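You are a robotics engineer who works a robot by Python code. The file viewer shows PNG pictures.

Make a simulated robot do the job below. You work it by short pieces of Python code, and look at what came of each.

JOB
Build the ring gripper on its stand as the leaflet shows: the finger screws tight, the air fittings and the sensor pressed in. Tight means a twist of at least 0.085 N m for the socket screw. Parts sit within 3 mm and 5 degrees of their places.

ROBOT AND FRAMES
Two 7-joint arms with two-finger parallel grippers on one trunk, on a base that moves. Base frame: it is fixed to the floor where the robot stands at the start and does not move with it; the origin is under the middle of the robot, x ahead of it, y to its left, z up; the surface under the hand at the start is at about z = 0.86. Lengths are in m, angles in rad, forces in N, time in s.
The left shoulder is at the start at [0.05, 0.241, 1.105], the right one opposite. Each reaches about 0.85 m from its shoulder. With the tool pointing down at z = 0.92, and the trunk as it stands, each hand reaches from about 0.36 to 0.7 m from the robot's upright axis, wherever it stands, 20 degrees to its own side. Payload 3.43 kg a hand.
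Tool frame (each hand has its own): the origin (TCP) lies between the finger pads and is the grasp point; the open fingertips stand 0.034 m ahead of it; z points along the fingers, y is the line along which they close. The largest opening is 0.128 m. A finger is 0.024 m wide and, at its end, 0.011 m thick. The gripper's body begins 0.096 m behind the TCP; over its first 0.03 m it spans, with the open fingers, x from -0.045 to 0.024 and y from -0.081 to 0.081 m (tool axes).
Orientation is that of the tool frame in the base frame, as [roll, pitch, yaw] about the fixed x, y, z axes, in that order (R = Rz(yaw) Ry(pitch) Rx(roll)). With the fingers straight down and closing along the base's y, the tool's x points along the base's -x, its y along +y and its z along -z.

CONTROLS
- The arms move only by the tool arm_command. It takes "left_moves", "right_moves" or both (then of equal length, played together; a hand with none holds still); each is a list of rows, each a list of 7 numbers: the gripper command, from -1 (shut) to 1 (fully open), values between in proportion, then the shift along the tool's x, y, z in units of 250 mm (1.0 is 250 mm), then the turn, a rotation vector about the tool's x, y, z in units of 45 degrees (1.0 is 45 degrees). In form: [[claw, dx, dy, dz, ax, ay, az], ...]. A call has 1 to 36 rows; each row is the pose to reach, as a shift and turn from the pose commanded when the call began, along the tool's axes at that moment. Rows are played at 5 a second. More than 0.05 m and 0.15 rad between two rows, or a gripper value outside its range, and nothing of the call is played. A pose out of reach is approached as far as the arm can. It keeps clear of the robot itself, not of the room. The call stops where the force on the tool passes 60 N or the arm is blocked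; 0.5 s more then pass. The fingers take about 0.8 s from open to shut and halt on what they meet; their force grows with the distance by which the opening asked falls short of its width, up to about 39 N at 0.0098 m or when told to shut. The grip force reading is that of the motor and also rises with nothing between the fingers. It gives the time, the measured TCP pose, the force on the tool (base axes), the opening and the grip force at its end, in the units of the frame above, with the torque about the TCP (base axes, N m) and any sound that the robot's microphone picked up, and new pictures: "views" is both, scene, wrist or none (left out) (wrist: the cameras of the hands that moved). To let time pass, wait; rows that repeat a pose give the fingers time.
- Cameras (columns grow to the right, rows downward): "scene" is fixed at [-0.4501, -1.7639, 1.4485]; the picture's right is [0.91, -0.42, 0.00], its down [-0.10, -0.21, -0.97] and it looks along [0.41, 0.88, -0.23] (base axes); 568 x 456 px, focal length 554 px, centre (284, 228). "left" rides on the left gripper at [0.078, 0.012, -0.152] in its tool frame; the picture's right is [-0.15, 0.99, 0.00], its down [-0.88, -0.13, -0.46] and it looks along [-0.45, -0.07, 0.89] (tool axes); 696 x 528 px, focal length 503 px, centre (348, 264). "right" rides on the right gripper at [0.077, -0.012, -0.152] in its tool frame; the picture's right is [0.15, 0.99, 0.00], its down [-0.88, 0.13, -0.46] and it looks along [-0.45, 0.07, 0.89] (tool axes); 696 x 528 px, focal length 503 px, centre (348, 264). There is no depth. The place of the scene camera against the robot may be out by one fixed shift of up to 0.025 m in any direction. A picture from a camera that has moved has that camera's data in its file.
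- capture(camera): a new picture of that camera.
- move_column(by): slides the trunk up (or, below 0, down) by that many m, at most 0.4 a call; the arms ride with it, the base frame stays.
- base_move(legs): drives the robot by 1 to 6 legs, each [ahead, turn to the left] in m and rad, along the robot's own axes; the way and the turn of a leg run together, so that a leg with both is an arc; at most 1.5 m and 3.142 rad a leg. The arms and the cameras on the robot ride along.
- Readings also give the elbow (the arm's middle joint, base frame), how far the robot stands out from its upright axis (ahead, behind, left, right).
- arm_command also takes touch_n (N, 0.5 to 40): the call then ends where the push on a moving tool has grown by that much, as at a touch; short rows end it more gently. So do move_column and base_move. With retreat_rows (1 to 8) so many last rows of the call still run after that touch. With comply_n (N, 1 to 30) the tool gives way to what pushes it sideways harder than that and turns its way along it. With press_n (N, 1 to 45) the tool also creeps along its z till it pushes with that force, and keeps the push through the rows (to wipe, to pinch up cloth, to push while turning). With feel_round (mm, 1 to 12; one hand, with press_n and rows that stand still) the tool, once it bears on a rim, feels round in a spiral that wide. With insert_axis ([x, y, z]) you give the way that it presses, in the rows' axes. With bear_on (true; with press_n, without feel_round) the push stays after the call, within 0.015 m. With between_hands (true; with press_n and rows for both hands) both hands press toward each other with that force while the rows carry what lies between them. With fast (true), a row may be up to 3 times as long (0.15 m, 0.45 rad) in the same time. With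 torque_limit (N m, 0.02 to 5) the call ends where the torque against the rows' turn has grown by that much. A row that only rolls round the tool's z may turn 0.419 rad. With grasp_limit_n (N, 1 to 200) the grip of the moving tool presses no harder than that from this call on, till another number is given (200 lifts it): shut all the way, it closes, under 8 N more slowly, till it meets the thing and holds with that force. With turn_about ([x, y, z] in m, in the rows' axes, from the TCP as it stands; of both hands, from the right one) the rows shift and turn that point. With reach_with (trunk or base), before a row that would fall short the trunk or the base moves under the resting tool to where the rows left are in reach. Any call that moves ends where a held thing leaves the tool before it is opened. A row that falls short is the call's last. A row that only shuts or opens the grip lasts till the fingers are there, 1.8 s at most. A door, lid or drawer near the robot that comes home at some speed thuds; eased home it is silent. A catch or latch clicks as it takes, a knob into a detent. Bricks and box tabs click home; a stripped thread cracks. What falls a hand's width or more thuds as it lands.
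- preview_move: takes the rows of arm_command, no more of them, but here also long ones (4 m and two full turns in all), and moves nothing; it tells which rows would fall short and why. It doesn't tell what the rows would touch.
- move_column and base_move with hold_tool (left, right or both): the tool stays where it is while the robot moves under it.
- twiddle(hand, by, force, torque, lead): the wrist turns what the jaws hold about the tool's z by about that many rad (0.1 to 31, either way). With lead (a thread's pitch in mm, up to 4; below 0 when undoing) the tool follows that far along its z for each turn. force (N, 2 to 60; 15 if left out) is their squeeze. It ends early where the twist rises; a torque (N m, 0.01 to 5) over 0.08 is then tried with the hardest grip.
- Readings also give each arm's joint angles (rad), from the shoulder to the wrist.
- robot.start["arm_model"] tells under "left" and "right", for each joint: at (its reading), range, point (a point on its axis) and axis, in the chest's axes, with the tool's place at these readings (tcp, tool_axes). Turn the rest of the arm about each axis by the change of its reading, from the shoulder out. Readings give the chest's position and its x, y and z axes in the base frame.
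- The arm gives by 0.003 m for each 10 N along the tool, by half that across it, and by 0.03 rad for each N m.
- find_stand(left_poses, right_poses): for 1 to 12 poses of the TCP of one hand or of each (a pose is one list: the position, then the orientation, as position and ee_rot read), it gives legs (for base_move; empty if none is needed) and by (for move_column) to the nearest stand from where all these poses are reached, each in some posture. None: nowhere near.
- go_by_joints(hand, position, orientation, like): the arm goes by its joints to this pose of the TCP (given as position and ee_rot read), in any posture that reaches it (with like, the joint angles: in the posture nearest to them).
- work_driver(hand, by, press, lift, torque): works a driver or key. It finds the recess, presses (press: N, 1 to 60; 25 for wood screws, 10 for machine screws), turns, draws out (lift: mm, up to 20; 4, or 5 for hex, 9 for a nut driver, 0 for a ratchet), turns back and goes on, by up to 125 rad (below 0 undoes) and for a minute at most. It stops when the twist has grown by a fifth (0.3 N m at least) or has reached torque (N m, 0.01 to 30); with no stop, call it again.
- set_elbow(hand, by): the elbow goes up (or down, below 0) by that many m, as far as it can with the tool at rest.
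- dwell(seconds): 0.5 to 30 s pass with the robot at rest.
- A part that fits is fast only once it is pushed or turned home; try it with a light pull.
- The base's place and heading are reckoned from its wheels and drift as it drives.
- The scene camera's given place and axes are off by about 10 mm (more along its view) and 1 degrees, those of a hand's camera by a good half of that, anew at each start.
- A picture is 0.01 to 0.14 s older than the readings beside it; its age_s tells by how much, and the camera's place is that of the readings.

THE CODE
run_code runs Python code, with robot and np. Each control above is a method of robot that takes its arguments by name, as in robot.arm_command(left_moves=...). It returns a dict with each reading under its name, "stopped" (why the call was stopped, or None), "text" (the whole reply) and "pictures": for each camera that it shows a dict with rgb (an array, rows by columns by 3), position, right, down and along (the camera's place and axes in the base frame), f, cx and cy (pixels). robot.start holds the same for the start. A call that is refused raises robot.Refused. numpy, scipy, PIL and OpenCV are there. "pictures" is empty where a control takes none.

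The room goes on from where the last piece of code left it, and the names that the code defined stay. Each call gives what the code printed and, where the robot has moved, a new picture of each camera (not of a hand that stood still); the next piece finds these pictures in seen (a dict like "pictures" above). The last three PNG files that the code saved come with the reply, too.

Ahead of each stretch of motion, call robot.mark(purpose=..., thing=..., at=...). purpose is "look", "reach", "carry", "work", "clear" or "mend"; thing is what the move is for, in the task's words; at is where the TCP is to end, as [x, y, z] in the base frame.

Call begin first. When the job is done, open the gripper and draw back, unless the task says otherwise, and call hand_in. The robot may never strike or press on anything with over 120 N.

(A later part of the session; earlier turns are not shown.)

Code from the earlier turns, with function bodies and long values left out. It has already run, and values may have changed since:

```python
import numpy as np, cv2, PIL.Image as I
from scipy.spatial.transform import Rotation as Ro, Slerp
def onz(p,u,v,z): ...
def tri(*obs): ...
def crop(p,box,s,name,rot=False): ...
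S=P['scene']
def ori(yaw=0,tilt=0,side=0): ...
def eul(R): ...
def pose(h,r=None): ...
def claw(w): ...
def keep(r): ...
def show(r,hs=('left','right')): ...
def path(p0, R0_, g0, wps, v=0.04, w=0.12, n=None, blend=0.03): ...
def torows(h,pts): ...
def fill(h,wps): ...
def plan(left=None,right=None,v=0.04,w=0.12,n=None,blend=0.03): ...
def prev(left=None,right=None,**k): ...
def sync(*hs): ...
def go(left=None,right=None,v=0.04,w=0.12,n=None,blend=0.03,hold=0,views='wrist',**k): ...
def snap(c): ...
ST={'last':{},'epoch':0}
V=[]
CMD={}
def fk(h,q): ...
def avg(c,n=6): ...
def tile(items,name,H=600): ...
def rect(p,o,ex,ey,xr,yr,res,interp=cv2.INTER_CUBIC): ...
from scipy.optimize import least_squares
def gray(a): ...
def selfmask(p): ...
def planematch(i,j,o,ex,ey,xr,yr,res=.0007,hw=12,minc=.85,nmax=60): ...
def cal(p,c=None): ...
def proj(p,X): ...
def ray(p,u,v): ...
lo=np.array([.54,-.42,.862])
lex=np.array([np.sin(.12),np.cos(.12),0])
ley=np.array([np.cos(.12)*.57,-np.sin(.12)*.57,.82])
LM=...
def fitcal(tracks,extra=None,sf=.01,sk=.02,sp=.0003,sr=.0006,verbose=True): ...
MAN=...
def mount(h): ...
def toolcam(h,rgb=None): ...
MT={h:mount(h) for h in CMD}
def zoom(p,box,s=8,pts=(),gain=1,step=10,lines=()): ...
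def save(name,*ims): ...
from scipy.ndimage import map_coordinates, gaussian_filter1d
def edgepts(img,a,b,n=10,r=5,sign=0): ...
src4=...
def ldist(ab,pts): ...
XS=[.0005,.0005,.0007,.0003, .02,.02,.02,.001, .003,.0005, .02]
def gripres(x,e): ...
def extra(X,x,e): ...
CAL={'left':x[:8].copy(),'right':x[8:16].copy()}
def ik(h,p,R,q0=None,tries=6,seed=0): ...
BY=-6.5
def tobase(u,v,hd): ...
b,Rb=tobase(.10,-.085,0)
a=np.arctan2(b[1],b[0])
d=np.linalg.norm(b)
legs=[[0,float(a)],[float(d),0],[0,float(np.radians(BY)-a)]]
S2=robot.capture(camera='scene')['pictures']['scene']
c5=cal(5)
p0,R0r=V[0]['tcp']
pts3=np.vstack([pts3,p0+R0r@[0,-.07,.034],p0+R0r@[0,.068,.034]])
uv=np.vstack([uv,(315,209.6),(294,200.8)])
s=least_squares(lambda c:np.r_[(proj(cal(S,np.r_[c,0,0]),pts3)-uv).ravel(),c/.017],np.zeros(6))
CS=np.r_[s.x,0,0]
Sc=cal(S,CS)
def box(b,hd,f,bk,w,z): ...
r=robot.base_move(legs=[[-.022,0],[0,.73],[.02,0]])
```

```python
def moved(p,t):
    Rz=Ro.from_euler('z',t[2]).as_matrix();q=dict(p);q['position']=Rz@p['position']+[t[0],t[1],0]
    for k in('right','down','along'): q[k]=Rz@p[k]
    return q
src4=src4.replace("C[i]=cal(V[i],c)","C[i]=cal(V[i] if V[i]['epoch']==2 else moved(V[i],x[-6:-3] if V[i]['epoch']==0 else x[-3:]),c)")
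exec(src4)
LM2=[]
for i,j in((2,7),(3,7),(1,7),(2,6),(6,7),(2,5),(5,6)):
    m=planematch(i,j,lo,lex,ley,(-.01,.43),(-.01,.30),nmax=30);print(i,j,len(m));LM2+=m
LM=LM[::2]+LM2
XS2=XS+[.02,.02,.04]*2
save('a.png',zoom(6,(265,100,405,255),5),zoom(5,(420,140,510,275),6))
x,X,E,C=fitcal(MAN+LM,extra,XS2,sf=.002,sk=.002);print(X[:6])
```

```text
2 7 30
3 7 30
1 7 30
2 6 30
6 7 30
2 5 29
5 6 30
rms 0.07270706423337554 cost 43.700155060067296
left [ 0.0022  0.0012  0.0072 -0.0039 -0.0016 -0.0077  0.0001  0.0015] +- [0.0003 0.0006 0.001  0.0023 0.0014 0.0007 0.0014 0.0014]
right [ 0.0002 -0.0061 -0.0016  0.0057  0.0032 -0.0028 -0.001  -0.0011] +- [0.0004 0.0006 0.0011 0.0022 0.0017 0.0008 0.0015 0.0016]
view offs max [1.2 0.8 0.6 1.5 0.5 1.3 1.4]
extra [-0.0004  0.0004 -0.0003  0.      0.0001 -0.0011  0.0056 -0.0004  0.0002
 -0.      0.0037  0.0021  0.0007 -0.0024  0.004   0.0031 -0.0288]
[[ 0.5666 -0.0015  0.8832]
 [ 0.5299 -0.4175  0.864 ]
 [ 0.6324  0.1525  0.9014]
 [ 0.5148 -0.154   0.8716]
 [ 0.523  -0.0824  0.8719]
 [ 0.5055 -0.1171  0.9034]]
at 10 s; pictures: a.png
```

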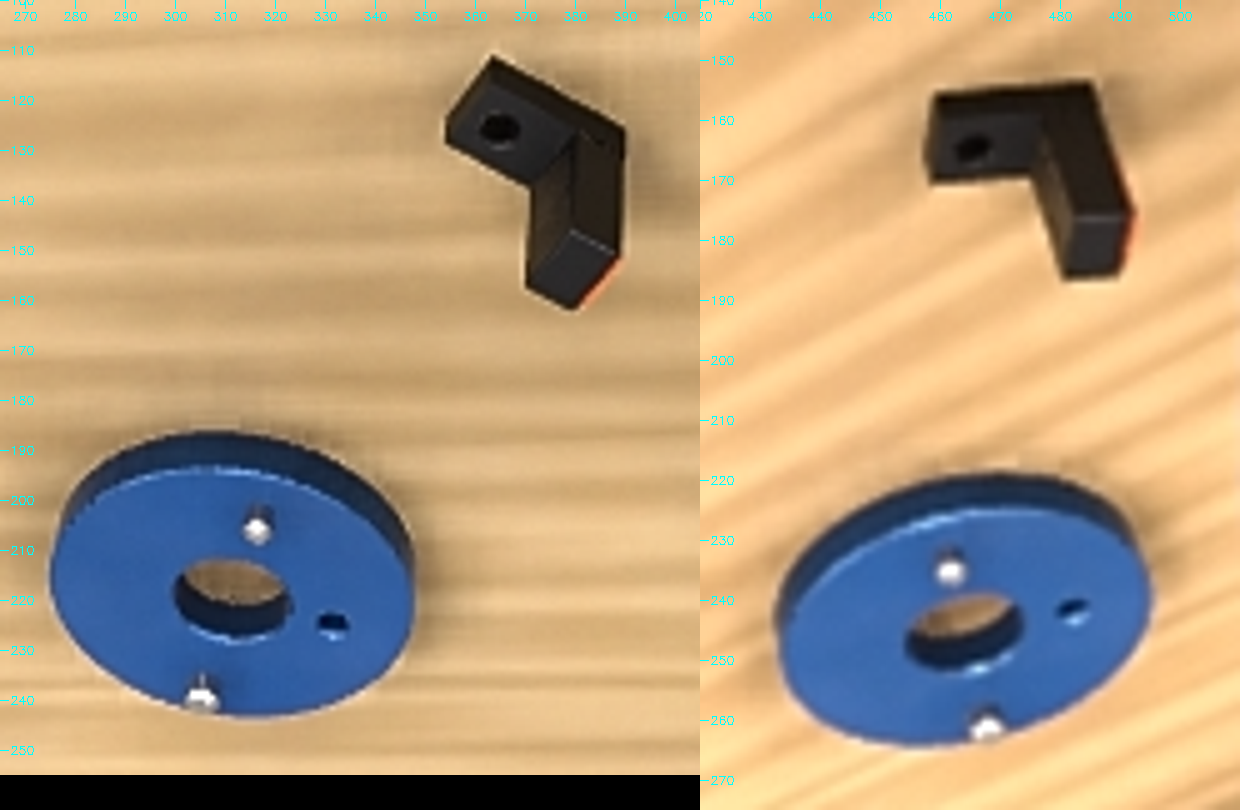

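```python
def setcal(x):
    global CAL,EP
    CAL={'left':x[:8].copy(),'right':x[8:16].copy()};EP={0:x[-6:-3].copy(),1:x[-3:].copy()}
setcal(x)
def cv(i): return cal(V[i] if V[i]['epoch']==2 else moved(V[i],EP[V[i]['epoch']]))
c5,c6=cv(5),cv(6)
for n,a,b in(('hole',(311.5,219.7),(464,245.3)),('small',(331.6,224.7),(482,241.7)),('pin1',(316.4,206),(461.6,235.2)),('pin2',(305.2,240),(467.8,261.3)),('Bhole',(365,126),(465.3,164.5)),('Btop',(379.6,145.8),(482,176.2)),('Bfoot',(363.6,111),(459,155.4)),('Bfoot2',(390,126),(485.3,153.3))):
    print(n,tri((c6,*a),(c5,*b)),onz(c6,*a,.87))
print(onz(c6,275,215,.87),onz(c6,348,221,.87))
def chest():
    r=ST['last'];return np.array(r['chest position']),np.array(r['chest axes']).T
def ikw(h,p,R,q0=None,tries=4):
    c,Rc=chest();return ik(h,Rc.T@(np.array(p)-c),Rc.T@R,q0,tries)
def fkw(h,q):
    c,Rc=chest();a,B=fk(h,q);return c+Rc@a,Rc@B
pb=onz(c6,311.5,219.7,.87)
for yaw,t in((-180,-25),(-190,-25),(-190,-28),(-205,-22)):
    R=ori(yaw,t);p=pb-[0,0,.003]-R@[-.005,0,.031];print(yaw,t,p,ikw('right',p,R,[1.4,.64,-1.08,.74,-2.1,1.3,.3]),ikw('right',np.array([.483,-.115,.91])-ori(yaw-67,t)@[-.005,0,.031],ori(yaw-67,t),[2,.3,-1.7,1.5,-1.5,1.5,1.5]))
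R=ori(-190,-25);p=pb+[-.05,0,.17]
for q0 in([1.2,1.0,-1.08,1.1,-2.1,1.3,.3],[1.8,.8,-1.5,1.1,-1.5,1.3,.3]):
    q1,e=ikw('right',p,R,q0);print(q1,e)
    qa=np.array(ST['last']['right_joint angles'])
    for s in np.linspace(0,1,9):
        a,B=fkw('right',qa+(q1-qa)*s);print(a,B[:,2])
prev(right=[(p,ori(-110,0)),(p,R)]);
```

```text
hole (array([ 0.7362, -0.6123,  0.8761]), [0.00046708501317816, 0.0004670850131782843]) [ 0.743  -0.6149  0.87  ]
small (array([ 0.7461, -0.5921,  0.8781]), [0.00016722942984230552, 0.0001672294298424268]) [ 0.7549 -0.5953  0.87  ]
pin1 (array([ 0.7118, -0.5984,  0.8815]), [0.0003983124023217323, 0.00039831240232169625]) [ 0.7234 -0.6031  0.87  ]
pin2 (array([ 0.7653, -0.6289,  0.878 ]), [0.0005059460694658965, 0.0005059460694659164]) [ 0.7748 -0.6328  0.87  ]
Bhole (array([ 0.6351, -0.53  ,  0.8674]), [0.0003579486762808721, 0.0003579486762806825]) [ 0.6336 -0.5293  0.87  ]
Btop (array([ 0.6348, -0.5158,  0.8985]), [0.0004098582851312972, 0.0004098582851310793]) [ 0.658  -0.5211  0.87  ]
Bfoot (array([ 0.6232, -0.5286,  0.8625]), [6.267972359475862e-06, 6.2679723595676884e-06]) [ 0.618 -0.527  0.87 ]
Bfoot2 (array([ 0.6447, -0.509 ,  0.861 ]), [8.160914678744831e-05, 8.160914678753533e-05]) [ 0.6381 -0.5076  0.87  ]
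[ 0.7284 -0.6522  0.87  ] [ 0.7524 -0.5758  0.87  ]
-180 -25 [ 0.7344 -0.6149  0.8972] (array([ 1.49,  0.61, -1.22,  0.54, -1.76,  1.24, -0.25]), 0.0) (array([ 2.12, -0.18, -1.9 ,  1.58, -1.22,  1.57,  2.62]), 0.0)
-190 -25 [ 0.7346 -0.6134  0.8972] (array([ 1.48,  0.63, -1.25,  0.65, -1.84,  1.23,  0.02]), 0.0) (array([ 2.14, -0.22, -1.95,  1.5 , -1.12,  1.57,  2.71]), 0.0)
-190 -28 [ 0.733  -0.6131  0.8967] (array([ 1.42,  0.69, -1.17,  0.78, -1.91,  1.21,  0.08]), 0.0) (array([ 2.11, -0.25, -1.94,  1.47, -1.16,  1.64,  2.73]), 0.0)
-205 -22 [ 0.7367 -0.6119  0.8976] (array([ 1.54,  0.53, -1.37,  0.51, -1.85,  1.27,  0.28]), 0.0) (array([ 2.16, -0.22, -2.02,  1.42, -0.98,  1.54,  2.84]), 0.0)
[ 1.64  0.71 -1.05  0.82 -1.97  1.58  0.06] 0.0
[ 0.4984 -0.4924  1.1398] [ 0.4055 -0.166  -0.8989]
[ 0.4786 -0.6048  1.1643] [ 0.4991 -0.1759 -0.8485]
[ 0.454  -0.6937  1.1447] [ 0.5492 -0.1538 -0.8214]
[ 0.449  -0.7474  1.093 ] [ 0.5701 -0.094  -0.8162]
[ 0.4741 -0.7624  1.0324] [ 0.5661 -0.0095 -0.8243]
[ 0.5246 -0.7437  0.9859] [ 0.5363  0.07   -0.8411]
[ 0.5869 -0.7034  0.9684] [ 0.4868  0.106  -0.8671]
[ 0.6467 -0.6561  0.9855] [ 0.4373  0.0638 -0.8971]
[ 0.6936 -0.614   1.0385] [ 0.4136 -0.0728 -0.9076]
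[ 1.86  0.76 -1.59  0.82 -1.58  1.41  0.1 ] 0.0
[ 0.4984 -0.4924  1.1398] [ 0.4055 -0.166  -0.8989]
[ 0.4747 -0.6048  1.1522] [ 0.481  -0.141  -0.8653]
[ 0.4518 -0.6869  1.1199] [ 0.531  -0.0754 -0.844 ]
[ 0.4534 -0.7282  1.0596] [ 0.5561  0.0232 -0.8308]
[ 0.486  -0.7292  0.9972] [ 0.5504  0.131  -0.8245]
[ 0.5399 -0.7009  0.9552] [ 0.5122  0.2104 -0.8327]
[ 0.5996 -0.6615  0.9452] [ 0.4567  0.2195 -0.8622]
[ 0.6528 -0.6302  0.9719] [ 0.4157  0.1266 -0.9007]
[ 0.6918 -0.6185  1.0399] [ 0.417  -0.0741 -0.9059]
27 rows: right hand would fall short: row 11, 12, 13, 14, 15, 16, 17, 18, 19, 20, 21, 22 (row 11: joint 1, 2 at its end (1 is at the shoulder); short by 0.015 m and 0.087 rad; another posture of the arm reaches the last pose; with reach_with the robot looks for a place from which the rows are in reach)
at 10 s; pictures: scene
```

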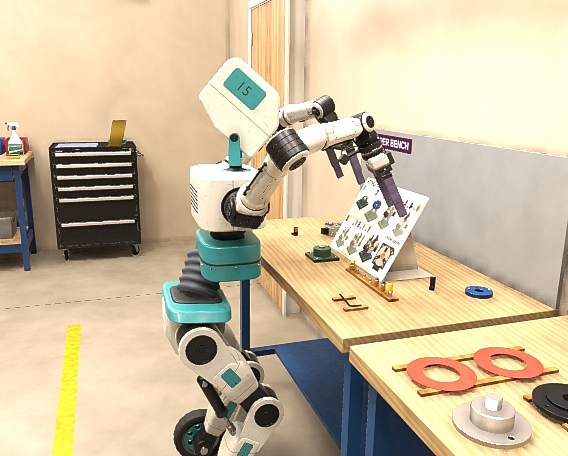

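```python
for yaw in (-180,-190):
    R=ori(yaw-66,-26);print(robot.find_stand(right_poses=[list(map(float,np.array([.483,-.115,.91])-R@[-.005,0,.031]))+eul(R)])['text'])
R=ori(-182,-26);p=np.array([.66,-.615,1.06])
q1,e=ikw('right',p,R,[1.6,.9,-1.05,1.,-2,1.5,0]);print(q1,e)
qa=np.array(ST['last']['right_joint angles']);print(np.array([fkw('right',qa+(q1-qa)*s)[0] for s in np.linspace(0,1,7)]))
robot.mark(purpose='reach',thing='blue adapter plate',at=list(map(float,p)))
r=keep(robot.go_by_joints(hand='right',position=list(map(float,p)),orientation=eul(R),like=list(map(float,q1))));show(r,['right']);CMD['right']=(p,R)
snap('right');
```

```text
legs: []
by: 0.0
legs: []
by: 0.0
[ 1.73  0.87 -1.23  0.99 -1.74  1.56 -0.01] 0.0
[[ 0.4984 -0.4924  1.1398]
 [ 0.4655 -0.6252  1.1574]
 [ 0.4432 -0.7094  1.1135]
 [ 0.4659 -0.7337  1.0459]
 [ 0.5281 -0.7082  1.0001]
 [ 0.6016 -0.659   1.0018]
 [ 0.6604 -0.6157  1.0574]]
t 14.8 stopped: None
right [0.6602, -0.6146, 1.0605] [3.14, -0.449, -0.034] F [0.2, -0.6, 1.1] T [-0.01, 0.0, 0.01] w 0.1282 g 0.1 q [1.73, 0.864, -1.216, 0.986, -1.752, 1.571, -0.012]
  > stops so far: 1
view 8 right
at 15 s; pictures: scene, right
```

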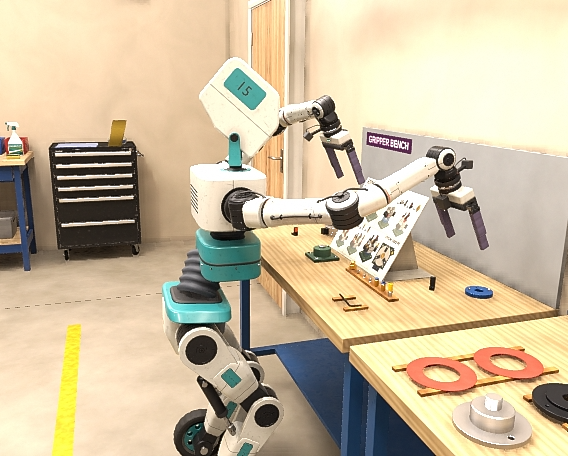

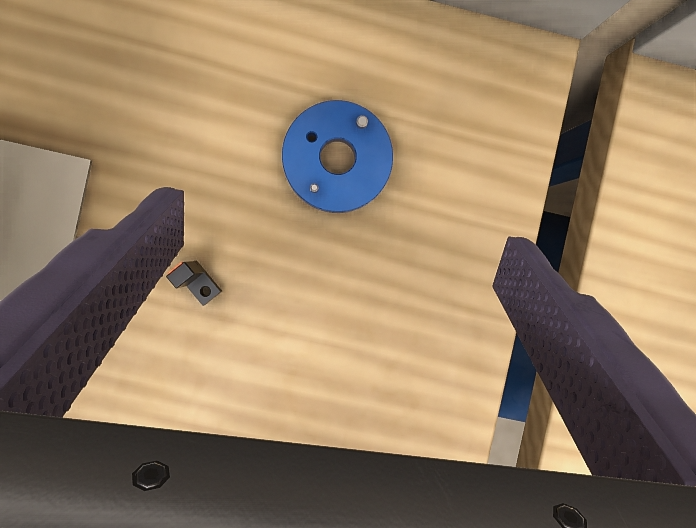

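```python
src5='''
def fresh(i,n=3):
    c=V[i]['cam'];ps=[robot.capture(camera=c)['pictures'][c] for _ in range(n)]
    d=ps[-1]['position']-V[i]['position']
    if np.abs(d).max()>.00015: print('view',i,'settled by',d*1000)
    V[i].update(ps[-1]);V[i]['rgb']=np.uint8(np.mean([p['rgb'] for p in ps],0)+.5)
def camtcp(i):
    p=V[i];m,M=MT[p['cam']];R=Ro.from_matrix(np.array([p['right'],p['down'],p['along']]).T@M.T).as_matrix();return p['position']-R@m,R
def circ(c,r,a0=0,a1=360,n=36,R=np.eye(3)):
    a=np.radians(np.linspace(a0,a1,n));return np.asarray(c,float)+np.c_[r*np.cos(a),r*np.sin(a),0*a]@R.T
def seg(a,b,n=8,m=.12): 
    return np.asarray(a,float)+np.linspace(m,1-m,n)[:,None]*(np.asarray(b,float)-a)
def Rz(d): return Ro.from_euler('z',d,degrees=True).as_matrix()
def findedge(p,X,r):
    uv=proj(p,X);t=np.gradient(uv,axis=0);t/=np.linalg.norm(t,axis=1)[:,None]+1e-9;nn=np.c_[-t[:,1],t[:,0]]
    ts=np.arange(-r-2,r+2.01,.1);img=np.sqrt(p['rgb'].astype(np.float32))*16
    pr=0
    for k in(-.7,0,.7):
        q=(uv+k*t)[:,None,:]+nn[:,None,:]*ts[None,:,None]-.5
        pr=pr+cv2.remap(img,q[...,0].astype(np.float32),q[...,1].astype(np.float32),cv2.INTER_CUBIC)/3
    pr=pr**2/256
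    d=np.linalg.norm(gaussian_filter1d(pr,5,axis=1,order=1),axis=2)[:,20:-20]*10;ts=ts[20:-20]
    k=(d*(1-.3*(ts/r)**2)).argmax(1);st=d[np.arange(len(k)),k]
    for _ in range(3):
        i=np.arange(len(k));k=np.clip(k+np.sign(d[i,np.minimum(k+1,len(ts)-1)]-d[i,np.maximum(k-1,0)]).astype(int)*(np.maximum(d[i,np.minimum(k+1,len(ts)-1)],d[i,np.maximum(k-1,0)])>d[i,k]),0,len(ts)-1)
    ok=(st>3)&(k>0)&(k<len(ts)-1)&(uv[:,0]>3)&(uv[:,0]<693)&(uv[:,1]>3)&(uv[:,1]<525)
    return uv+nn*ts[k][:,None],nn,ok*np.minimum(1,st/15)
def efit(model,x0,sig,cams,rs=(6,3,2),quiet=False):
    # model(x,j)-> list of 3D polylines seen in cams[j]
    x0=np.array(x0,float);sig=np.array(sig,float);y=np.zeros(len(x0))
    for r in rs:
        T=[[findedge(p,X,r) for X in model(x0+y*sig,j)] for j,p in enumerate(cams)]
        def f(y):
            e=np.concatenate([((proj(p,X)-t[0])*t[1]).sum(1)*t[2] for j,p in enumerate(cams) for X,t in zip(model(x0+y*sig,j),T[j])])/.5
            return np.r_[np.sign(e)*np.sqrt(r*np.log1p(e*e/r)),y]
        s=least_squares(f,y);y=s.x
    x=x0+y*sig;sd=np.sqrt(np.diag(np.linalg.inv(s.jac.T@s.jac)))*sig
    if not quiet: print('fit',x,'sd',sd,'rms',round(s.fun[:-len(y)].std()*.5,2))
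    return x
def over(p,lines,s=None,pad=15,gain=1,size=620,pts=()):
    uv=[proj(p,X) for X in lines];a=np.vstack(uv);lo_=np.floor(a.min(0)-pad);hi=np.ceil(a.max(0)+pad)
    s=s or max(1,int(size/(hi-lo_).max()))
    return zoom(p,(*lo_,*hi),s,lines=uv,gain=gain,step=10 if s>3 else 20,pts=[proj(p,X) for X in pts])
'''
open('h5.py','w').write(src5);exec(src5)
fresh(8)
def plate(x,j=0):
    c=x[:3];R=Rz(x[3]);return [circ(c,x[4],n=60),circ(c,x[5]),circ(c+R@[x[6],0,0],x[7],n=16)]
PT=[]
fits={}
for i,uv in((5,(464,245.3)),(6,(311.5,219.7)),(8,(337.5,156))):
    c=cv(i);fits[i]=efit(plate,[*onz(c,*uv,.871),60,.04,.0128,.0225,.0035],[.003,.003,1e-6,5,.002,.001,.002,.001],[c],(3,2,2))
PT.append([(i,*proj(cv(i),fits[i][:3]),.3) for i in fits]);PT.append([(i,*proj(cv(i),fits[i][:3]+Rz(fits[i][3])@[fits[i][6],0,0]),.4) for i in fits])
save('a.png',over(cv(8),plate(fits[8])),zoom(8,(160,250,230,315),8,gain=1.5))
for t in PT: print(tri(*[(cv(o[0]),o[1],o[2]) for o in t]))
print(camtcp(8)[0],eul(camtcp(8)[1]),eul(CMD['right'][1]))
```

```text
fit [ 0.7417 -0.6156  0.871  59.4357  0.0402  0.0126  0.023   0.0028] sd [0.0001 0.0001 0.     0.8993 0.0001 0.0001 0.0003 0.0002] rms 0.23
fit [ 0.7421 -0.6146  0.871  60.1458  0.0401  0.0128  0.0229  0.0031] sd [0.0001 0.0001 0.     0.7213 0.0001 0.0001 0.0002 0.0002] rms 0.19
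fit [ 0.7423 -0.6128  0.871  59.5495  0.0401  0.0135  0.0232  0.004 ] sd [0.0001 0.0001 0.     0.3471 0.0001 0.0001 0.0001 0.0001] rms 0.27
(array([ 0.7414, -0.614 ,  0.8719]), [0.0012205516445214718, 0.000259429863089854, 0.0014794266571852587])
(array([ 0.753 , -0.5942,  0.8719]), [0.0012266129994987786, 0.00043234045025372284, 0.001636452684915562])
[ 0.663  -0.6141  1.0607] [3.1406392778648025, -0.45177694027687165, -0.03489281467066063] [3.141592653589793, -0.45378560551852565, -0.03490658503988642]
at 15 s; pictures: a.png
```

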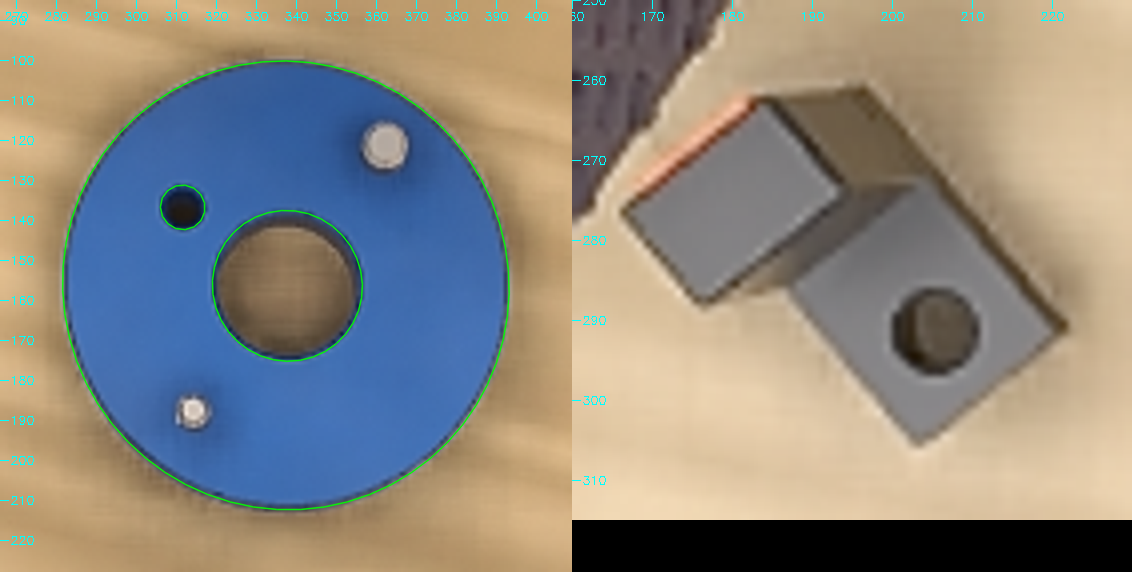

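```python
def chk(ids=None):
  for i in ids or range(len(V)):
    v=V[i];p,R=camtcp(i);a,B=fk(v['cam'],v['joints'])
    if v['epoch']==2: a,B=fkw(v['cam'],v['joints'])
    elif v['epoch']==0: a=a+[-.0002,0,1.1054]
    print(i,v['cam'],'read-cam',np.round((v['tcp'][0]-p)*1000,1),np.round(Ro.from_matrix(v['tcp'][1]@R.T).as_rotvec()*1000,1),'fk-cam',np.round((a-p)*1000,1) if v['epoch']!=1 else '',np.round(Ro.from_matrix(B@R.T).as_rotvec()*1000,1) if v['epoch']!=1 else '')
print(MT);chk()
```

```text
{'left': (array([ 0.0778,  0.0122, -0.1508]), array([[-0.1449, -0.8801, -0.4521],
       [ 0.9894, -0.1293, -0.0655],
       [-0.0007, -0.4568,  0.8896]])), 'right': (array([ 0.0759, -0.0112, -0.1525]), array([[ 0.1474, -0.8804, -0.4508],
       [ 0.9891,  0.131 ,  0.0676],
       [-0.0005, -0.4558,  0.8901]]))}
0 right read-cam [-0.1  0.6  0. ] [ 0.2 -0.3  0.2] fk-cam [-0.4  0.9  0.8] [0.5 1.1 2.9]
1 left read-cam [ 0.2 -0.4  0.5] [ 1.3 -0.6 -0.4] fk-cam [-0.8  0.7  0.5] [ 1.9 -1.2  3.5]
2 right read-cam [-0.  -0.6  0. ] [-0.   0.3 -0.3] fk-cam [ 0.6 -1.1  1.7] [-0.3  1.1 -1.4]
3 left read-cam [-0.   0.4 -0.6] [-1.4  0.4 -0.2] fk-cam [ 0.1 -0.8 -0.6] [ 0.2  0.1 -0. ]
4 right read-cam [-2.  -1.8  1.5] [-2.8  1.5  1. ] fk-cam  
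5 left read-cam [ 0.4 -1.6 -1.2] [-1.6 -0.6  0.5] fk-cam  
6 right read-cam [ 0.9  0.8 -0.2] [-0.7  1.2  2.1] fk-cam [ 1.2  0.2 -0.3] [1.3 2.2 2.8]
7 left read-cam [ 0.1  1.3 -0.7] [ 1.1 -2.1  3.7] fk-cam [ 1.4  1.7 -2. ] [-1.7  0.7  3.6]
8 right read-cam [-2.8 -0.5 -0.2] [-0.5  2.8  0.6] fk-cam [-2.1 -1.1 -0.2] [-0.4 -0.2  1. ]
at 15 s; pictures: none, as the robot has not moved
```

```python
MT={'left':(np.array([.0778,.012,-.1517]),MT['left'][1]),'right':(np.array([.077,-.0117,-.152]),MT['right'][1])}
def fuse(i):
    v=V[i];v.setdefault('raw',{k:v[k] for k in('position','right','down','along')});v.update(v['raw'])
    S_=[camtcp(i),v['tcp']]
    if v['epoch']==2:
        c,Rc=v.setdefault('chest',chest());a,B=fk(v['cam'],v['joints']);S_.append((c+Rc@a,Rc@B))
    elif v['epoch']==0:
        a,B=fk(v['cam'],v['joints']);S_.append((a+[-.0002,0,1.1054],B))
    v['src']=S_;setpose(i,np.mean([s[0] for s in S_],0),Ro.from_matrix(np.array([s[1] for s in S_])).mean().as_matrix())
def setpose(i,p,R):
    v=V[i];v['pose']=(p,R);m,M=MT[v['cam']];v['position']=p+R@m;v['right'],v['down'],v['along']=(R@M).T
for i in range(len(V)): fuse(i)
def look(h,n=3):
    ps=[robot.capture(camera=h)['pictures'][h] for _ in range(n)]
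    d=ST['last'];q=dict(ps[-1]);q['rgb']=np.uint8(np.mean([p['rgb'] for p in ps],0)+.5)
    q.update(cam=h,tcp=pose(h),w=d[h+'_gripper_width'],epoch=ST['epoch'],joints=d[h+'_joint angles'],cmd=CMD[h]);V.append(q);i=len(V)-1;fuse(i)
    print('view',i,h,'cam/read/fk - cmd mm',*[np.round((s[0]-CMD[h][0])*1000,1) for s in q['src']],'mrad',np.round(Ro.from_matrix(q['pose'][1]@CMD[h][1].T).as_rotvec()*1000,1));return i
def sync(*hs):
    for h in hs or('left','right'):
        a=pose(h);b=fkw(h,ST['last'][h+'_joint angles']);CMD[h]=((a[0]+b[0])/2,Ro.from_matrix(np.array([a[1],b[1]])).mean().as_matrix())
go.__defaults__=go.__defaults__[:-1]+(None,)
def mark(pu,th,at): robot.mark(purpose=pu,thing=th,at=[round(float(a),4) for a in at])
sync('left')
Rp=ori(-182,-26);pc=np.array([.7418,-.6132,.872])
low=Rp@[-.0116,0,.034];print(low)
fw=Rz(-2)@[1,0,0]
gp=np.r_[(pc-fw*.0075-low)[:2],.86-low[2]];print(gp)
kw=dict(right=[(gp+[-.005,0,.07],Rp,.11),(gp+[0,0,.018],Rp,.1)],left=[([.57,.03,1.17],ori(35,12)),([.66,.16,1.08],ori(75,0))])
r=prev(**kw)
if 'every row' in r['text']:
    mark('reach','blue adapter plate',gp);r=go(**kw)
```

```text
[ 0.0045 -0.0002 -0.0356]
[ 0.7298 -0.6128  0.8956]
14 rows: every row is in reach
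left err mm [-0.7  0.8 -0.7] rad [-0.      0.0037  0.0046]
right err mm [ 0.7 -0.6 -1. ] rad [-0.0006 -0.0022 -0.0024]
t 17.9 stopped: None
left [0.6593, 0.1608, 1.0793] [3.138, -0.001, -1.828] F [0.0, 0.2, 0.4] T [0.02, 0.0, -0.01] w 0.1279 g 0.0 q [2.234, 0.702, -2.014, 1.203, -1.115, 1.763, -1.25]
right [0.7305, -0.6134, 0.9126] [3.141, -0.456, -0.037] F [-1.0, -0.3, -0.3] T [0.01, 0.01, 0.03] w 0.0998 g 0.0 q [1.497, 0.663, -1.241, 0.656, -1.768, 1.248, -0.147]
  > left joints allow a turn about the tool's z of: [1.745, -4.363]
  > right joints allow a turn about the tool's z of: [3.142, -2.793]
  > stops so far: 1
at 18 s; pictures: scene, right, left
```

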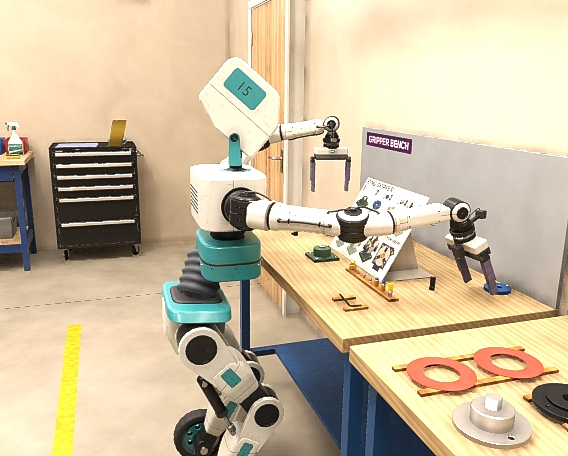

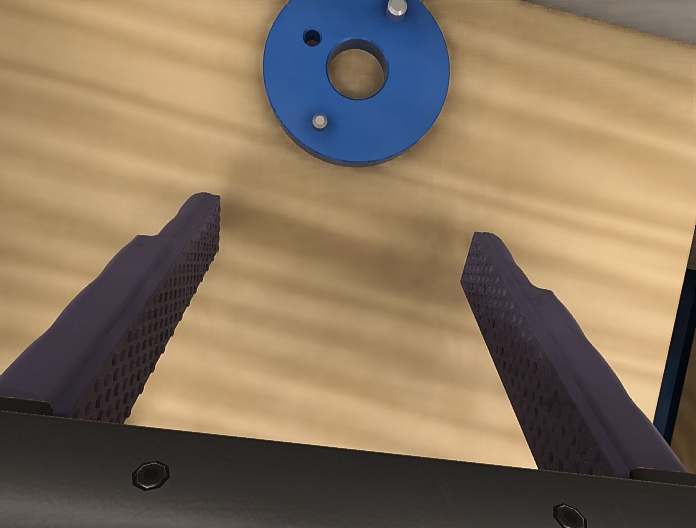

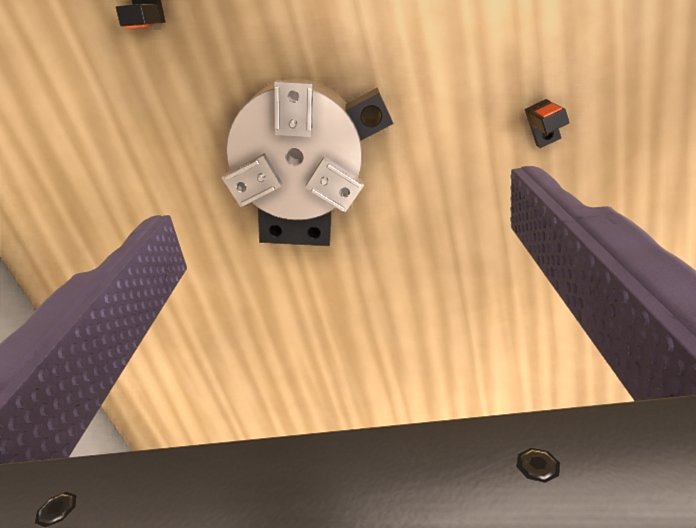

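```python
print(r['text'])
ir=look('right');il=look('left')
c=cv(ir)
def plate2(x,j=0):
    c=x[:3];R=Rz(x[3]);return [circ(c,.0401,n=60),circ(c,x[4]),circ(c+R@[.023,0,0],x[5],n=16)]
f=efit(plate2,[*onz(c,357,69,.871),60,.0133,.0038],[.003,.003,1e-6,5,.001,.001],[c],(3,2,2))
save('a.png',over(c,plate2(f)),zoom(seen['scene'],(410,240,530,320),5))
pc=f[:3].copy()
def pgrasp(c,yaw,t,zlow,s=.005):
    R=ori(yaw,t);low=R@[-.0116,0,.034];fw=Rz(yaw+180)@[1,0,0];return np.r_[(np.asarray(c)-fw*s-low)[:2],zlow-low[2]],R
for yaw,t in((-182,-42),(-190,-40),(-198,-38)):
    p,R=pgrasp(pc,yaw,t,.861);p2,R2=pgrasp([.483,-.115,0],yaw-6.6-f[3],t,.90)
    print(yaw,t,ikw('right',p,R,ST['last']['right_joint angles'],1),ikw('right',p2,R2,[2.1,-.2,-1.9,1.5,-1.2,1.6,2.6],1),robot.find_stand(right_poses=[list(map(float,p2))+eul(R2)])['text'])
    prev(right=[(p+[0,0,.02],R),(p,R)])
    prev(right=[([.55,-.5,1.05],ori(yaw-10,t)),([.42,-.3,1.05],ori(yaw-40,t)),(p2+[0,0,.04],R2),(p2,R2)])
```

```text
time_s: 17.9
left_position: [0.6593, 0.1608, 1.0793]
left_ee_rot: [3.138, -0.001, -1.828]
left_ft_force: [0.0, 0.2, 0.4]
left_ft_torque: [0.02, 0.0, -0.01]
left_gripper_width: 0.1279
left_gripper_force: 0.0
left_joint angles: [2.234, 0.702, -2.014, 1.203, -1.115, 1.763, -1.25]
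left_elbow: [0.4049, 0.3044, 1.2503]
right_position: [0.7305, -0.6134, 0.9126]
right_ee_rot: [3.141, -0.456, -0.037]
right_ft_force: [-1.0, -0.3, -0.3]
right_ft_torque: [0.01, 0.01, 0.03]
right_gripper_width: 0.0998
right_gripper_force: 0.0
right_joint angles: [1.497, 0.663, -1.241, 0.656, -1.768, 1.248, -0.147]
right_elbow: [0.3376, -0.537, 1.0935]
left joints allow a turn about the tool's z of: [1.745, -4.363]
right joints allow a turn about the tool's z of: [3.142, -2.793]
trunk travel left (down, up): [-0.276, 0.125]
robot x, y, heading: [0.0964, -0.0818, -0.142]
stands out: [0.738, 0.28, 0.497, 0.508]
chest position: [0.0958, -0.0814, 1.1037]
chest axes: [[0.9895, -0.1445, -0.0001], [0.1445, 0.9895, 0.0], [0.0001, -0.0001, 1.0]]
stops so far: 1
view 9 right cam/read/fk - cmd mm [ 1.7  0.5 -0.6] [ 0.7 -0.6 -1. ] [ 1.5 -1.1 -2.3] mrad [ 0.7 -0.2 -2.7]
view 10 left cam/read/fk - cmd mm [ 0.4  0.6 -1. ] [-0.7  0.8 -0.7] [ 0.6  0.6 -0.9] mrad [0.1 3.2 4. ]
fit [ 0.8198 -0.6118  0.871  61.9153  0.0131  0.0036] sd [0.     0.     0.     0.2317 0.     0.0001] rms 0.49
-182 -42 (array([ 1.45,  0.57, -1.31,  0.49, -1.61,  0.85, -0.27]), 0.0) (array([ 2.  , -0.4 , -1.9 ,  1.4 , -1.35,  1.86,  2.73]), 0.0) legs: [[0.0, -1.571], [-0.075, 0.0], [0.0, 1.571]]
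by: 0.0
5 rows: every row is in reach
21 rows: right hand would fall short: row 19, 20, 21 (row 19: the arm would meet the robot's body; short by 0.01 m and 0.017 rad; no clear posture reaches the last pose from here; it does with the tool turned by [0.07, -0.192, 0.175] rad about the base axes; with reach_with the robot looks for a place from which the rows are in reach)
-190 -40 (array([ 1.45,  0.54, -1.31,  0.52, -1.79,  0.88, -0.01]), 0.0) (array([ 1.98, -0.4 , -1.91,  1.31, -1.29,  1.88,  2.78]), 0.0) legs: [[0.0, -1.571], [-0.075, 0.0], [0.0, 1.571]]
by: 0.0
5 rows: every row is in reach
21 rows: right hand would fall short: row 19, 20, 21 (row 19: the arm would meet the robot's body; short by 0.012 m and 0.017 rad; no clear posture reaches the last pose from here; it does with the tool turned by [0.035, -0.192, 0.175] rad about the base axes; with reach_with the robot looks for a place from which the rows are in reach)
-198 -38 (array([ 1.48,  0.48, -1.37,  0.46, -1.86,  0.92,  0.18]), 0.0) (array([ 1.97, -0.4 , -1.93,  1.23, -1.22,  1.88,  2.84]), 0.0) legs: [[0.0, -1.571], [-0.075, 0.0], [0.0, 1.571]]
by: 0.0
5 rows: every row is in reach
21 rows: right hand would fall short: row 19, 20, 21 (row 19: the arm would meet the robot's body; short by 0.01 m and 0.017 rad; no clear posture reaches the last pose from here; it does with the tool turned by [0.017, -0.209, 0.157] rad about the base axes; with reach_with the robot looks for a place from which the rows are in reach)
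at 18 s; pictures: scene, a.png
```

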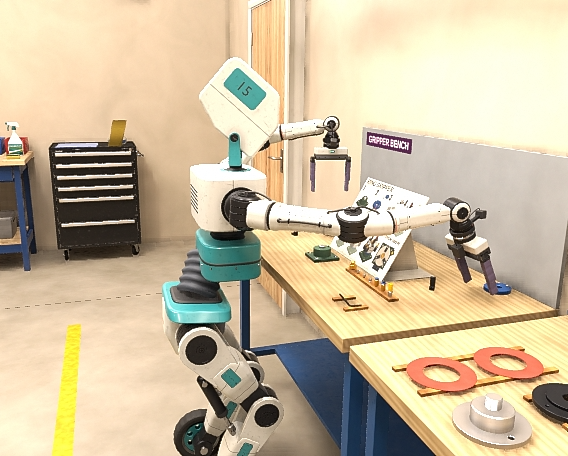

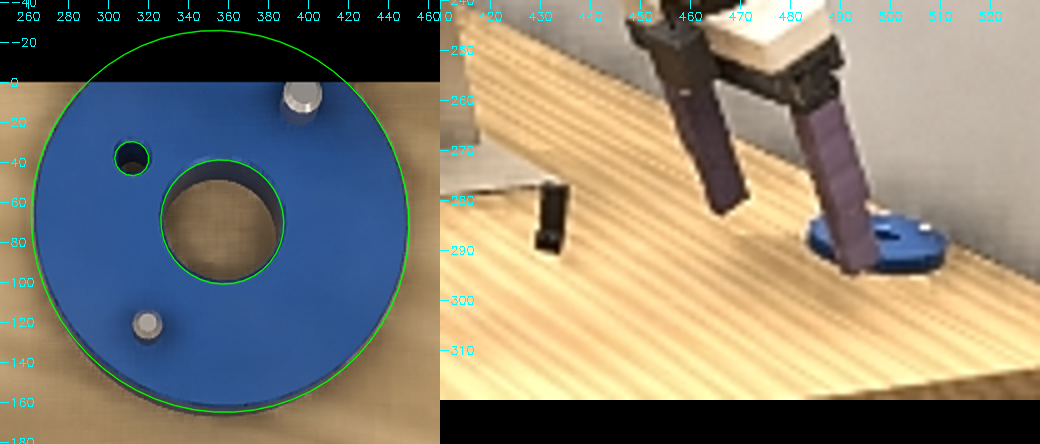

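```python
for t in(-26,-22):
    p2,R2=pgrasp([.483,-.115,0],-184-6.6-f[3],t,.90)
    prev(right=[([.55,-.5,1.05],ori(-194,t)),([.42,-.3,1.05],ori(-224,t)),(p2+[0,0,.04],R2),(p2,R2)])
pc=np.array([.8185,-.6118,.871])
p,R=pgrasp(pc,-184,-42,.86)
r=prev(right=[(p+[0,0,.008],R),(p-[0,0,.005],R)])
if 'every row' in r['text']:
    mark('mend','blue adapter plate',p)
    r=go(right=[(p+[0,0,.007],R,.098)])
    ir=look('right')
    rows=torows('right',[(p+[0,0,z],R,.098) for z in np.arange(.0055,-.0051,-.0015)]+[(p+[0,0,-.0035],R,.098)])
    r=keep(robot.arm_command(right_moves=rows,touch_n=3,retreat_rows=1));show(r,['right']);sync('right');print(CMD['right'][0]-p);ir=look('right')
```

```text
21 rows: every row is in reach
21 rows: every row is in reach
5 rows: every row is in reach
right err mm [ 1.1 -0.3  0.1] rad [ 0.0012 -0.      0.0029]
t 19.4 stopped: None
right [0.8005, -0.6108, 0.9001] [-3.14, -0.733, -0.068] F [0.2, -1.1, -0.4] T [-0.01, -0.02, 0.01] w 0.0998 g 0.1 q [1.417, 0.576, -1.185, 0.534, -1.77, 0.887, -0.19]
  > right joints allow a turn about the tool's z of: [3.142, -2.793]
  > stops so far: 1
view 11 right cam/read/fk - cmd mm [ 0.9 -1.  -0. ] [ 1.1 -0.3  0.1] [ 0.2 -2.2 -0.3] mrad [0.7 0.3 0.1]
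t 22.0 stopped: None
right [0.8004, -0.6095, 0.8941] [-3.14, -0.733, -0.068] F [0.1, -0.1, 0.0] T [0.04, 0.02, 0.0] w 0.0998 g 0.1 q [1.408, 0.567, -1.185, 0.524, -1.768, 0.876, -0.195]
  > right joints allow a turn about the tool's z of: [3.142, -2.793]
  > a touch in row 8; it went on from row 9
  > stops so far: 1
[0.0012 0.0006 0.0006]
view 12 right cam/read/fk - cmd mm [ 0.9 -0.1  1.4] [-0.2  0.3  0.4] [ 0.2 -0.3 -0.4] mrad [-0.1 -0.1 -0.6]
at 22 s; pictures: scene, right
```

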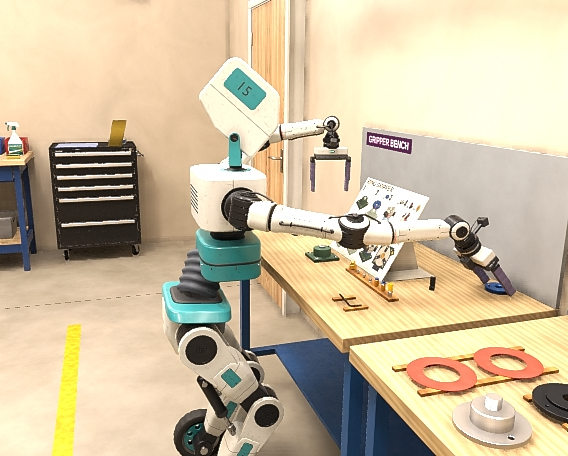

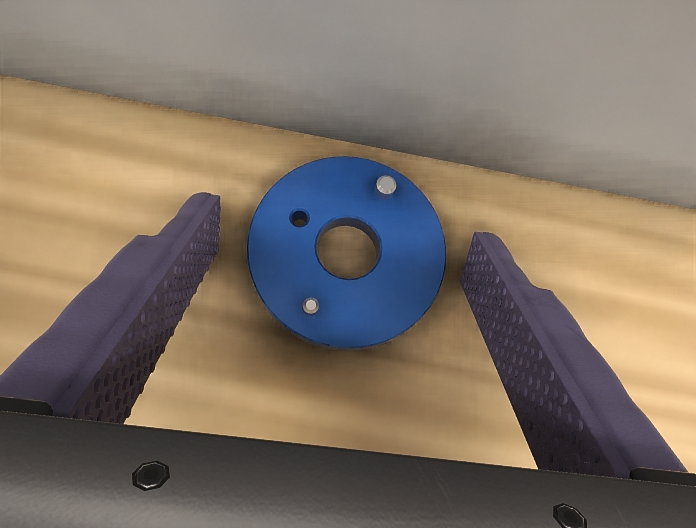

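```python
c=cv(12)
def plate3(x,j=0):
    c=x[:3];R=Rz(x[3]);return [circ(c,.040,-80,80,n=40),circ(c,x[4],110,250),circ(c,x[5],-70,70),circ(c+R@[.023,0,0],x[6],n=16)]
f=efit(plate3,[*onz(c,348,248,.871),62,.0128,.0135,.0038],[.003,.003,1e-6,5,.001,.001,.001],[c],(3,2,2))
save('a.png',over(c,plate3(f),gain=1.5))
p0,R_=V[12]['pose'];print('plate in tool',R_.T@(f[:3]-p0),'low corner',p0+R_@[-.0116,0,.034])
ct=R_.T@(np.r_[f[:2],.8683]-p0);ct[1]=0;print(ct)
pc0=CMD['right'][0]+CMD['right'][1]@ct
pts=[]
for s in (1-np.cos(np.linspace(0,np.pi,9)[1:]))/2:
    R=ori(-184,-42+20*s);pts.append((pc0+np.array([-.112,0,-.0012])*s-R@ct,R,0.))
rows=torows('right',pts);t=robot.preview_move(right_moves=rows)['text'];print(t,[round((a+b@[-.0116,0,.034])[2],4) for a,b,_ in pts])
if 'every row' in t:
    mark('mend','blue adapter plate',pts[-1][0])
    r=go(right=[(None,None,0.)],grasp_limit_n=4)
    r=keep(robot.arm_command(right_moves=rows));CMD['right']=pts[-1][:2];show(r,['right']);ir=look('right')
```

```text
fit [ 0.8211 -0.6122  0.871  62.4726  0.0132  0.0128  0.0036] sd [0.     0.     0.     0.2291 0.0001 0.0001 0.0001] rms 0.26
plate in tool [-0.0004  0.0009  0.0308] low corner [ 0.815  -0.6108  0.8611]
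[-0.0022  0.      0.0328]
every row is in reach [np.float64(0.8607), np.float64(0.8608), np.float64(0.861), np.float64(0.8612), np.float64(0.8615), np.float64(0.8617), np.float64(0.8619), np.float64(0.862)]
right err mm [-0.3  0.1  0.5] rad [-0.0004  0.0021 -0.0021]
t 24.0 stopped: None
right [0.8003, -0.6097, 0.8942] [3.141, -0.73, -0.07] F [0.3, 0.3, -0.4] T [0.04, -0.01, -0.03] w 0.0792 g 5.2 q [1.408, 0.567, -1.185, 0.524, -1.768, 0.876, -0.194]
  > right joints allow a turn about the tool's z of: [3.142, -2.793]
  > stops so far: 1
t 26.1 stopped: None
right [0.6989, -0.6109, 0.8994] [-3.14, -0.386, -0.077] F [1.7, -0.6, 0.8] T [0.02, 0.11, -0.02] w 0.0793 g 5.2 q [1.464, 0.764, -1.265, 0.852, -1.778, 1.306, -0.009]
  > right joints allow a turn about the tool's z of: [2.967, -2.967]
  > stops so far: 1
view 13 right cam/read/fk - cmd mm [ 2.4 -0.3  1.6] [ 0.3 -0.4  1.6] [1.  0.5 0.6] mrad [ 0.9 -3.  -5.3]
at 26 s; pictures: scene, right, a.png
```

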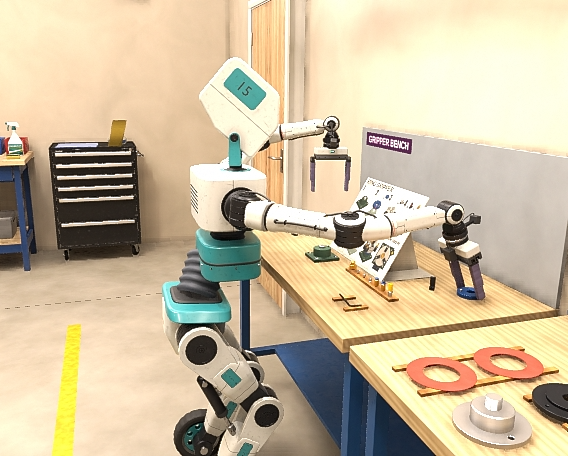

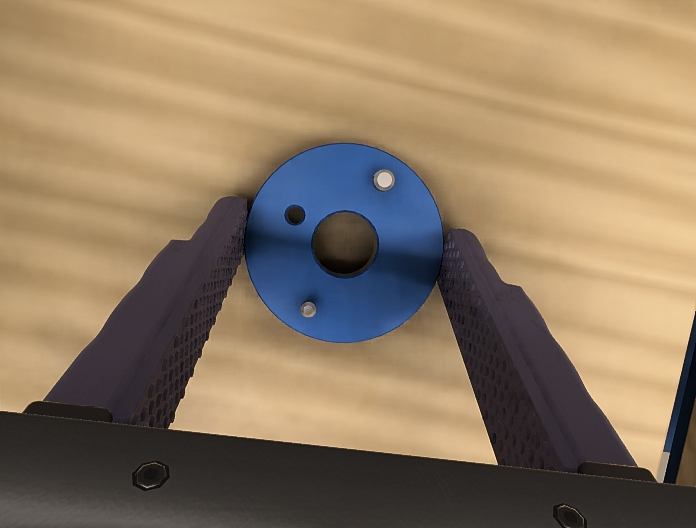

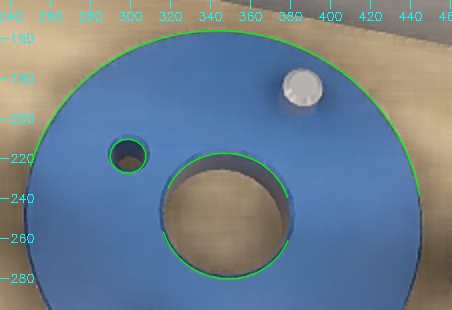

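```python
Sc=cal(seen['scene'],CS)
save('a.png',zoom(seen['scene'],(440,270,500,310),12),zoom(13,(240,135,450,350),3,gain=1.6))
save('b.png',zoom(12,(240,145,450,360),4,gain=1.6))
```

```text
at 26 s; pictures: a.png, b.png
```

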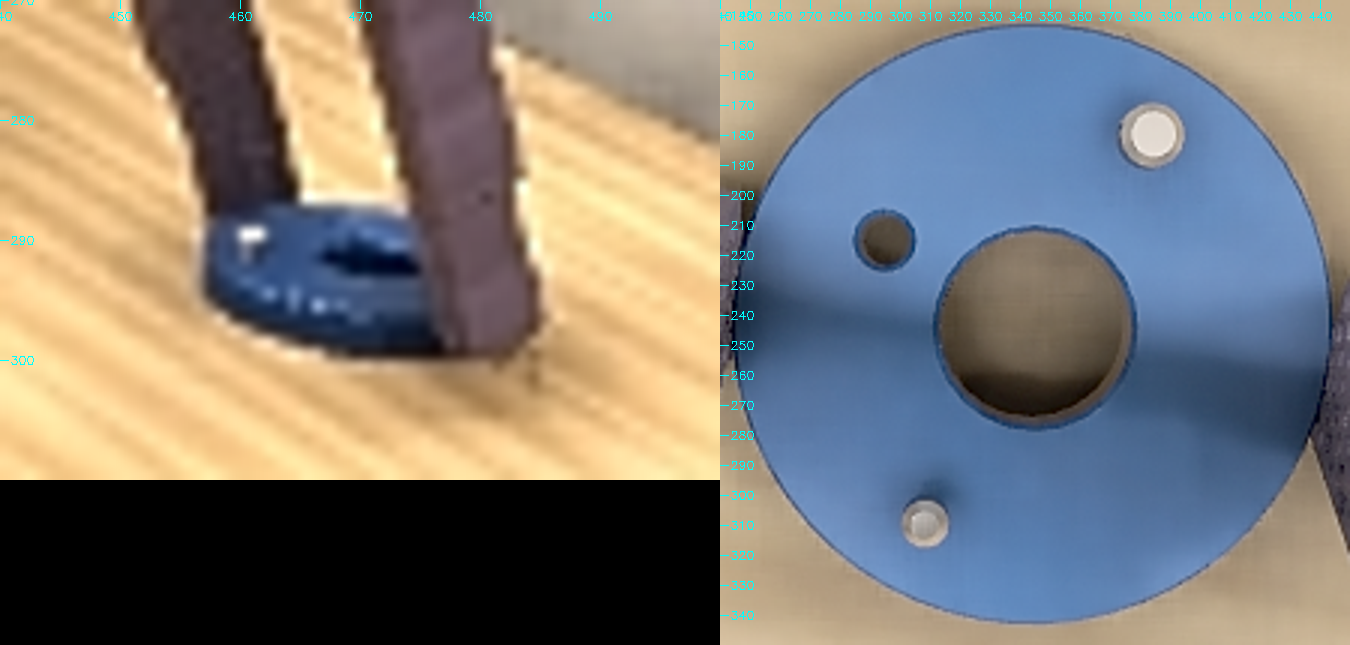

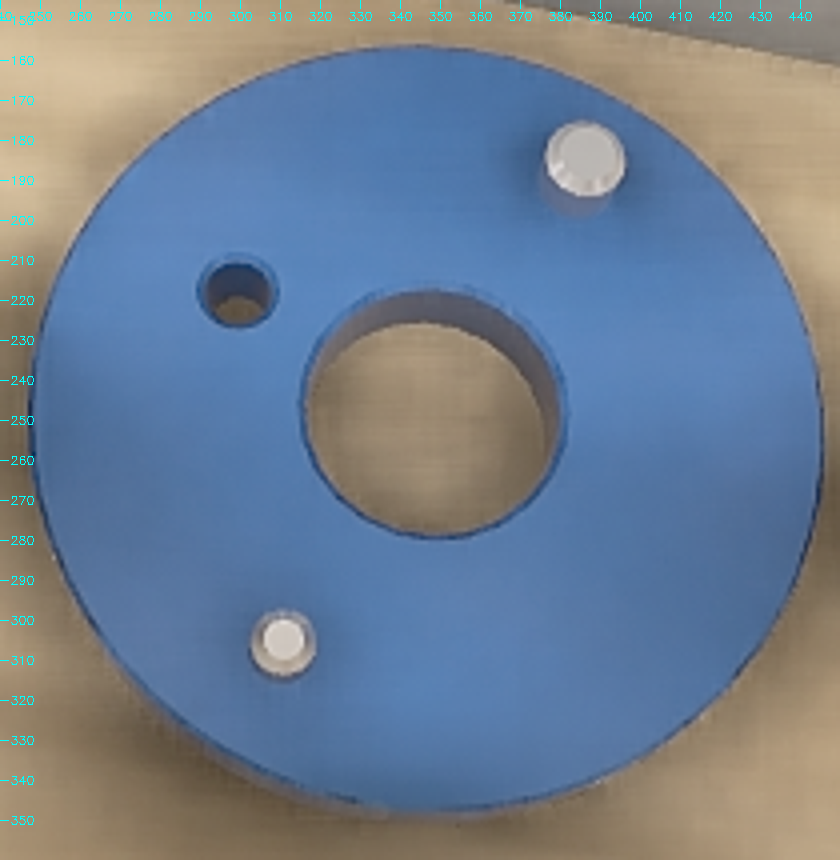

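```python
def plate4(x,j=0):
    c=x[:3];R=Ro.from_rotvec([x[4],x[5],0],degrees=True).as_matrix()@Rz(x[3]);return [circ(c,.040,-150,30,n=60,R=R),circ(c,.040,50,190,n=40,R=R),circ(c,x[6],R=R),circ(c+R@[.023,0,0],x[7],n=16,R=R)]
ims=[]
for i,uv in((12,(348,248)),(13,(345,244))):
    c=cv(i);f=efit(plate4,[*onz(c,*uv,.871),62,0,0,.0135,.0038],[.003,.003,.005,5,5,10,.001,.001],[c],(3,2,1.5));p0,R_=V[i]['pose'];print('in tool',R_.T@(f[:3]-p0));ims.append(over(c,plate4(f),gain=1.5,size=700))
save('a.png',*ims)
c=cv(13);print('nadir',proj(c,c['position']-[0,0,1]))
```

```text
fit [ 0.8217 -0.6123  0.8702 63.2597  0.0328  0.5439  0.0136  0.0036] sd [0.     0.     0.0002 0.2516 0.2273 0.2511 0.     0.0001] rms 0.25
in tool [-0.0004  0.001   0.0318]
fit [ 0.7123 -0.611   0.8698 63.333   0.2488  0.2496  0.0136  0.0041] sd [0.0001 0.     0.0001 0.2235 0.436  0.4264 0.     0.0001] rms 0.31
in tool [ 0.0005 -0.0005  0.0318]
nadir [318.7589 221.4481]
at 26 s; pictures: a.png
```

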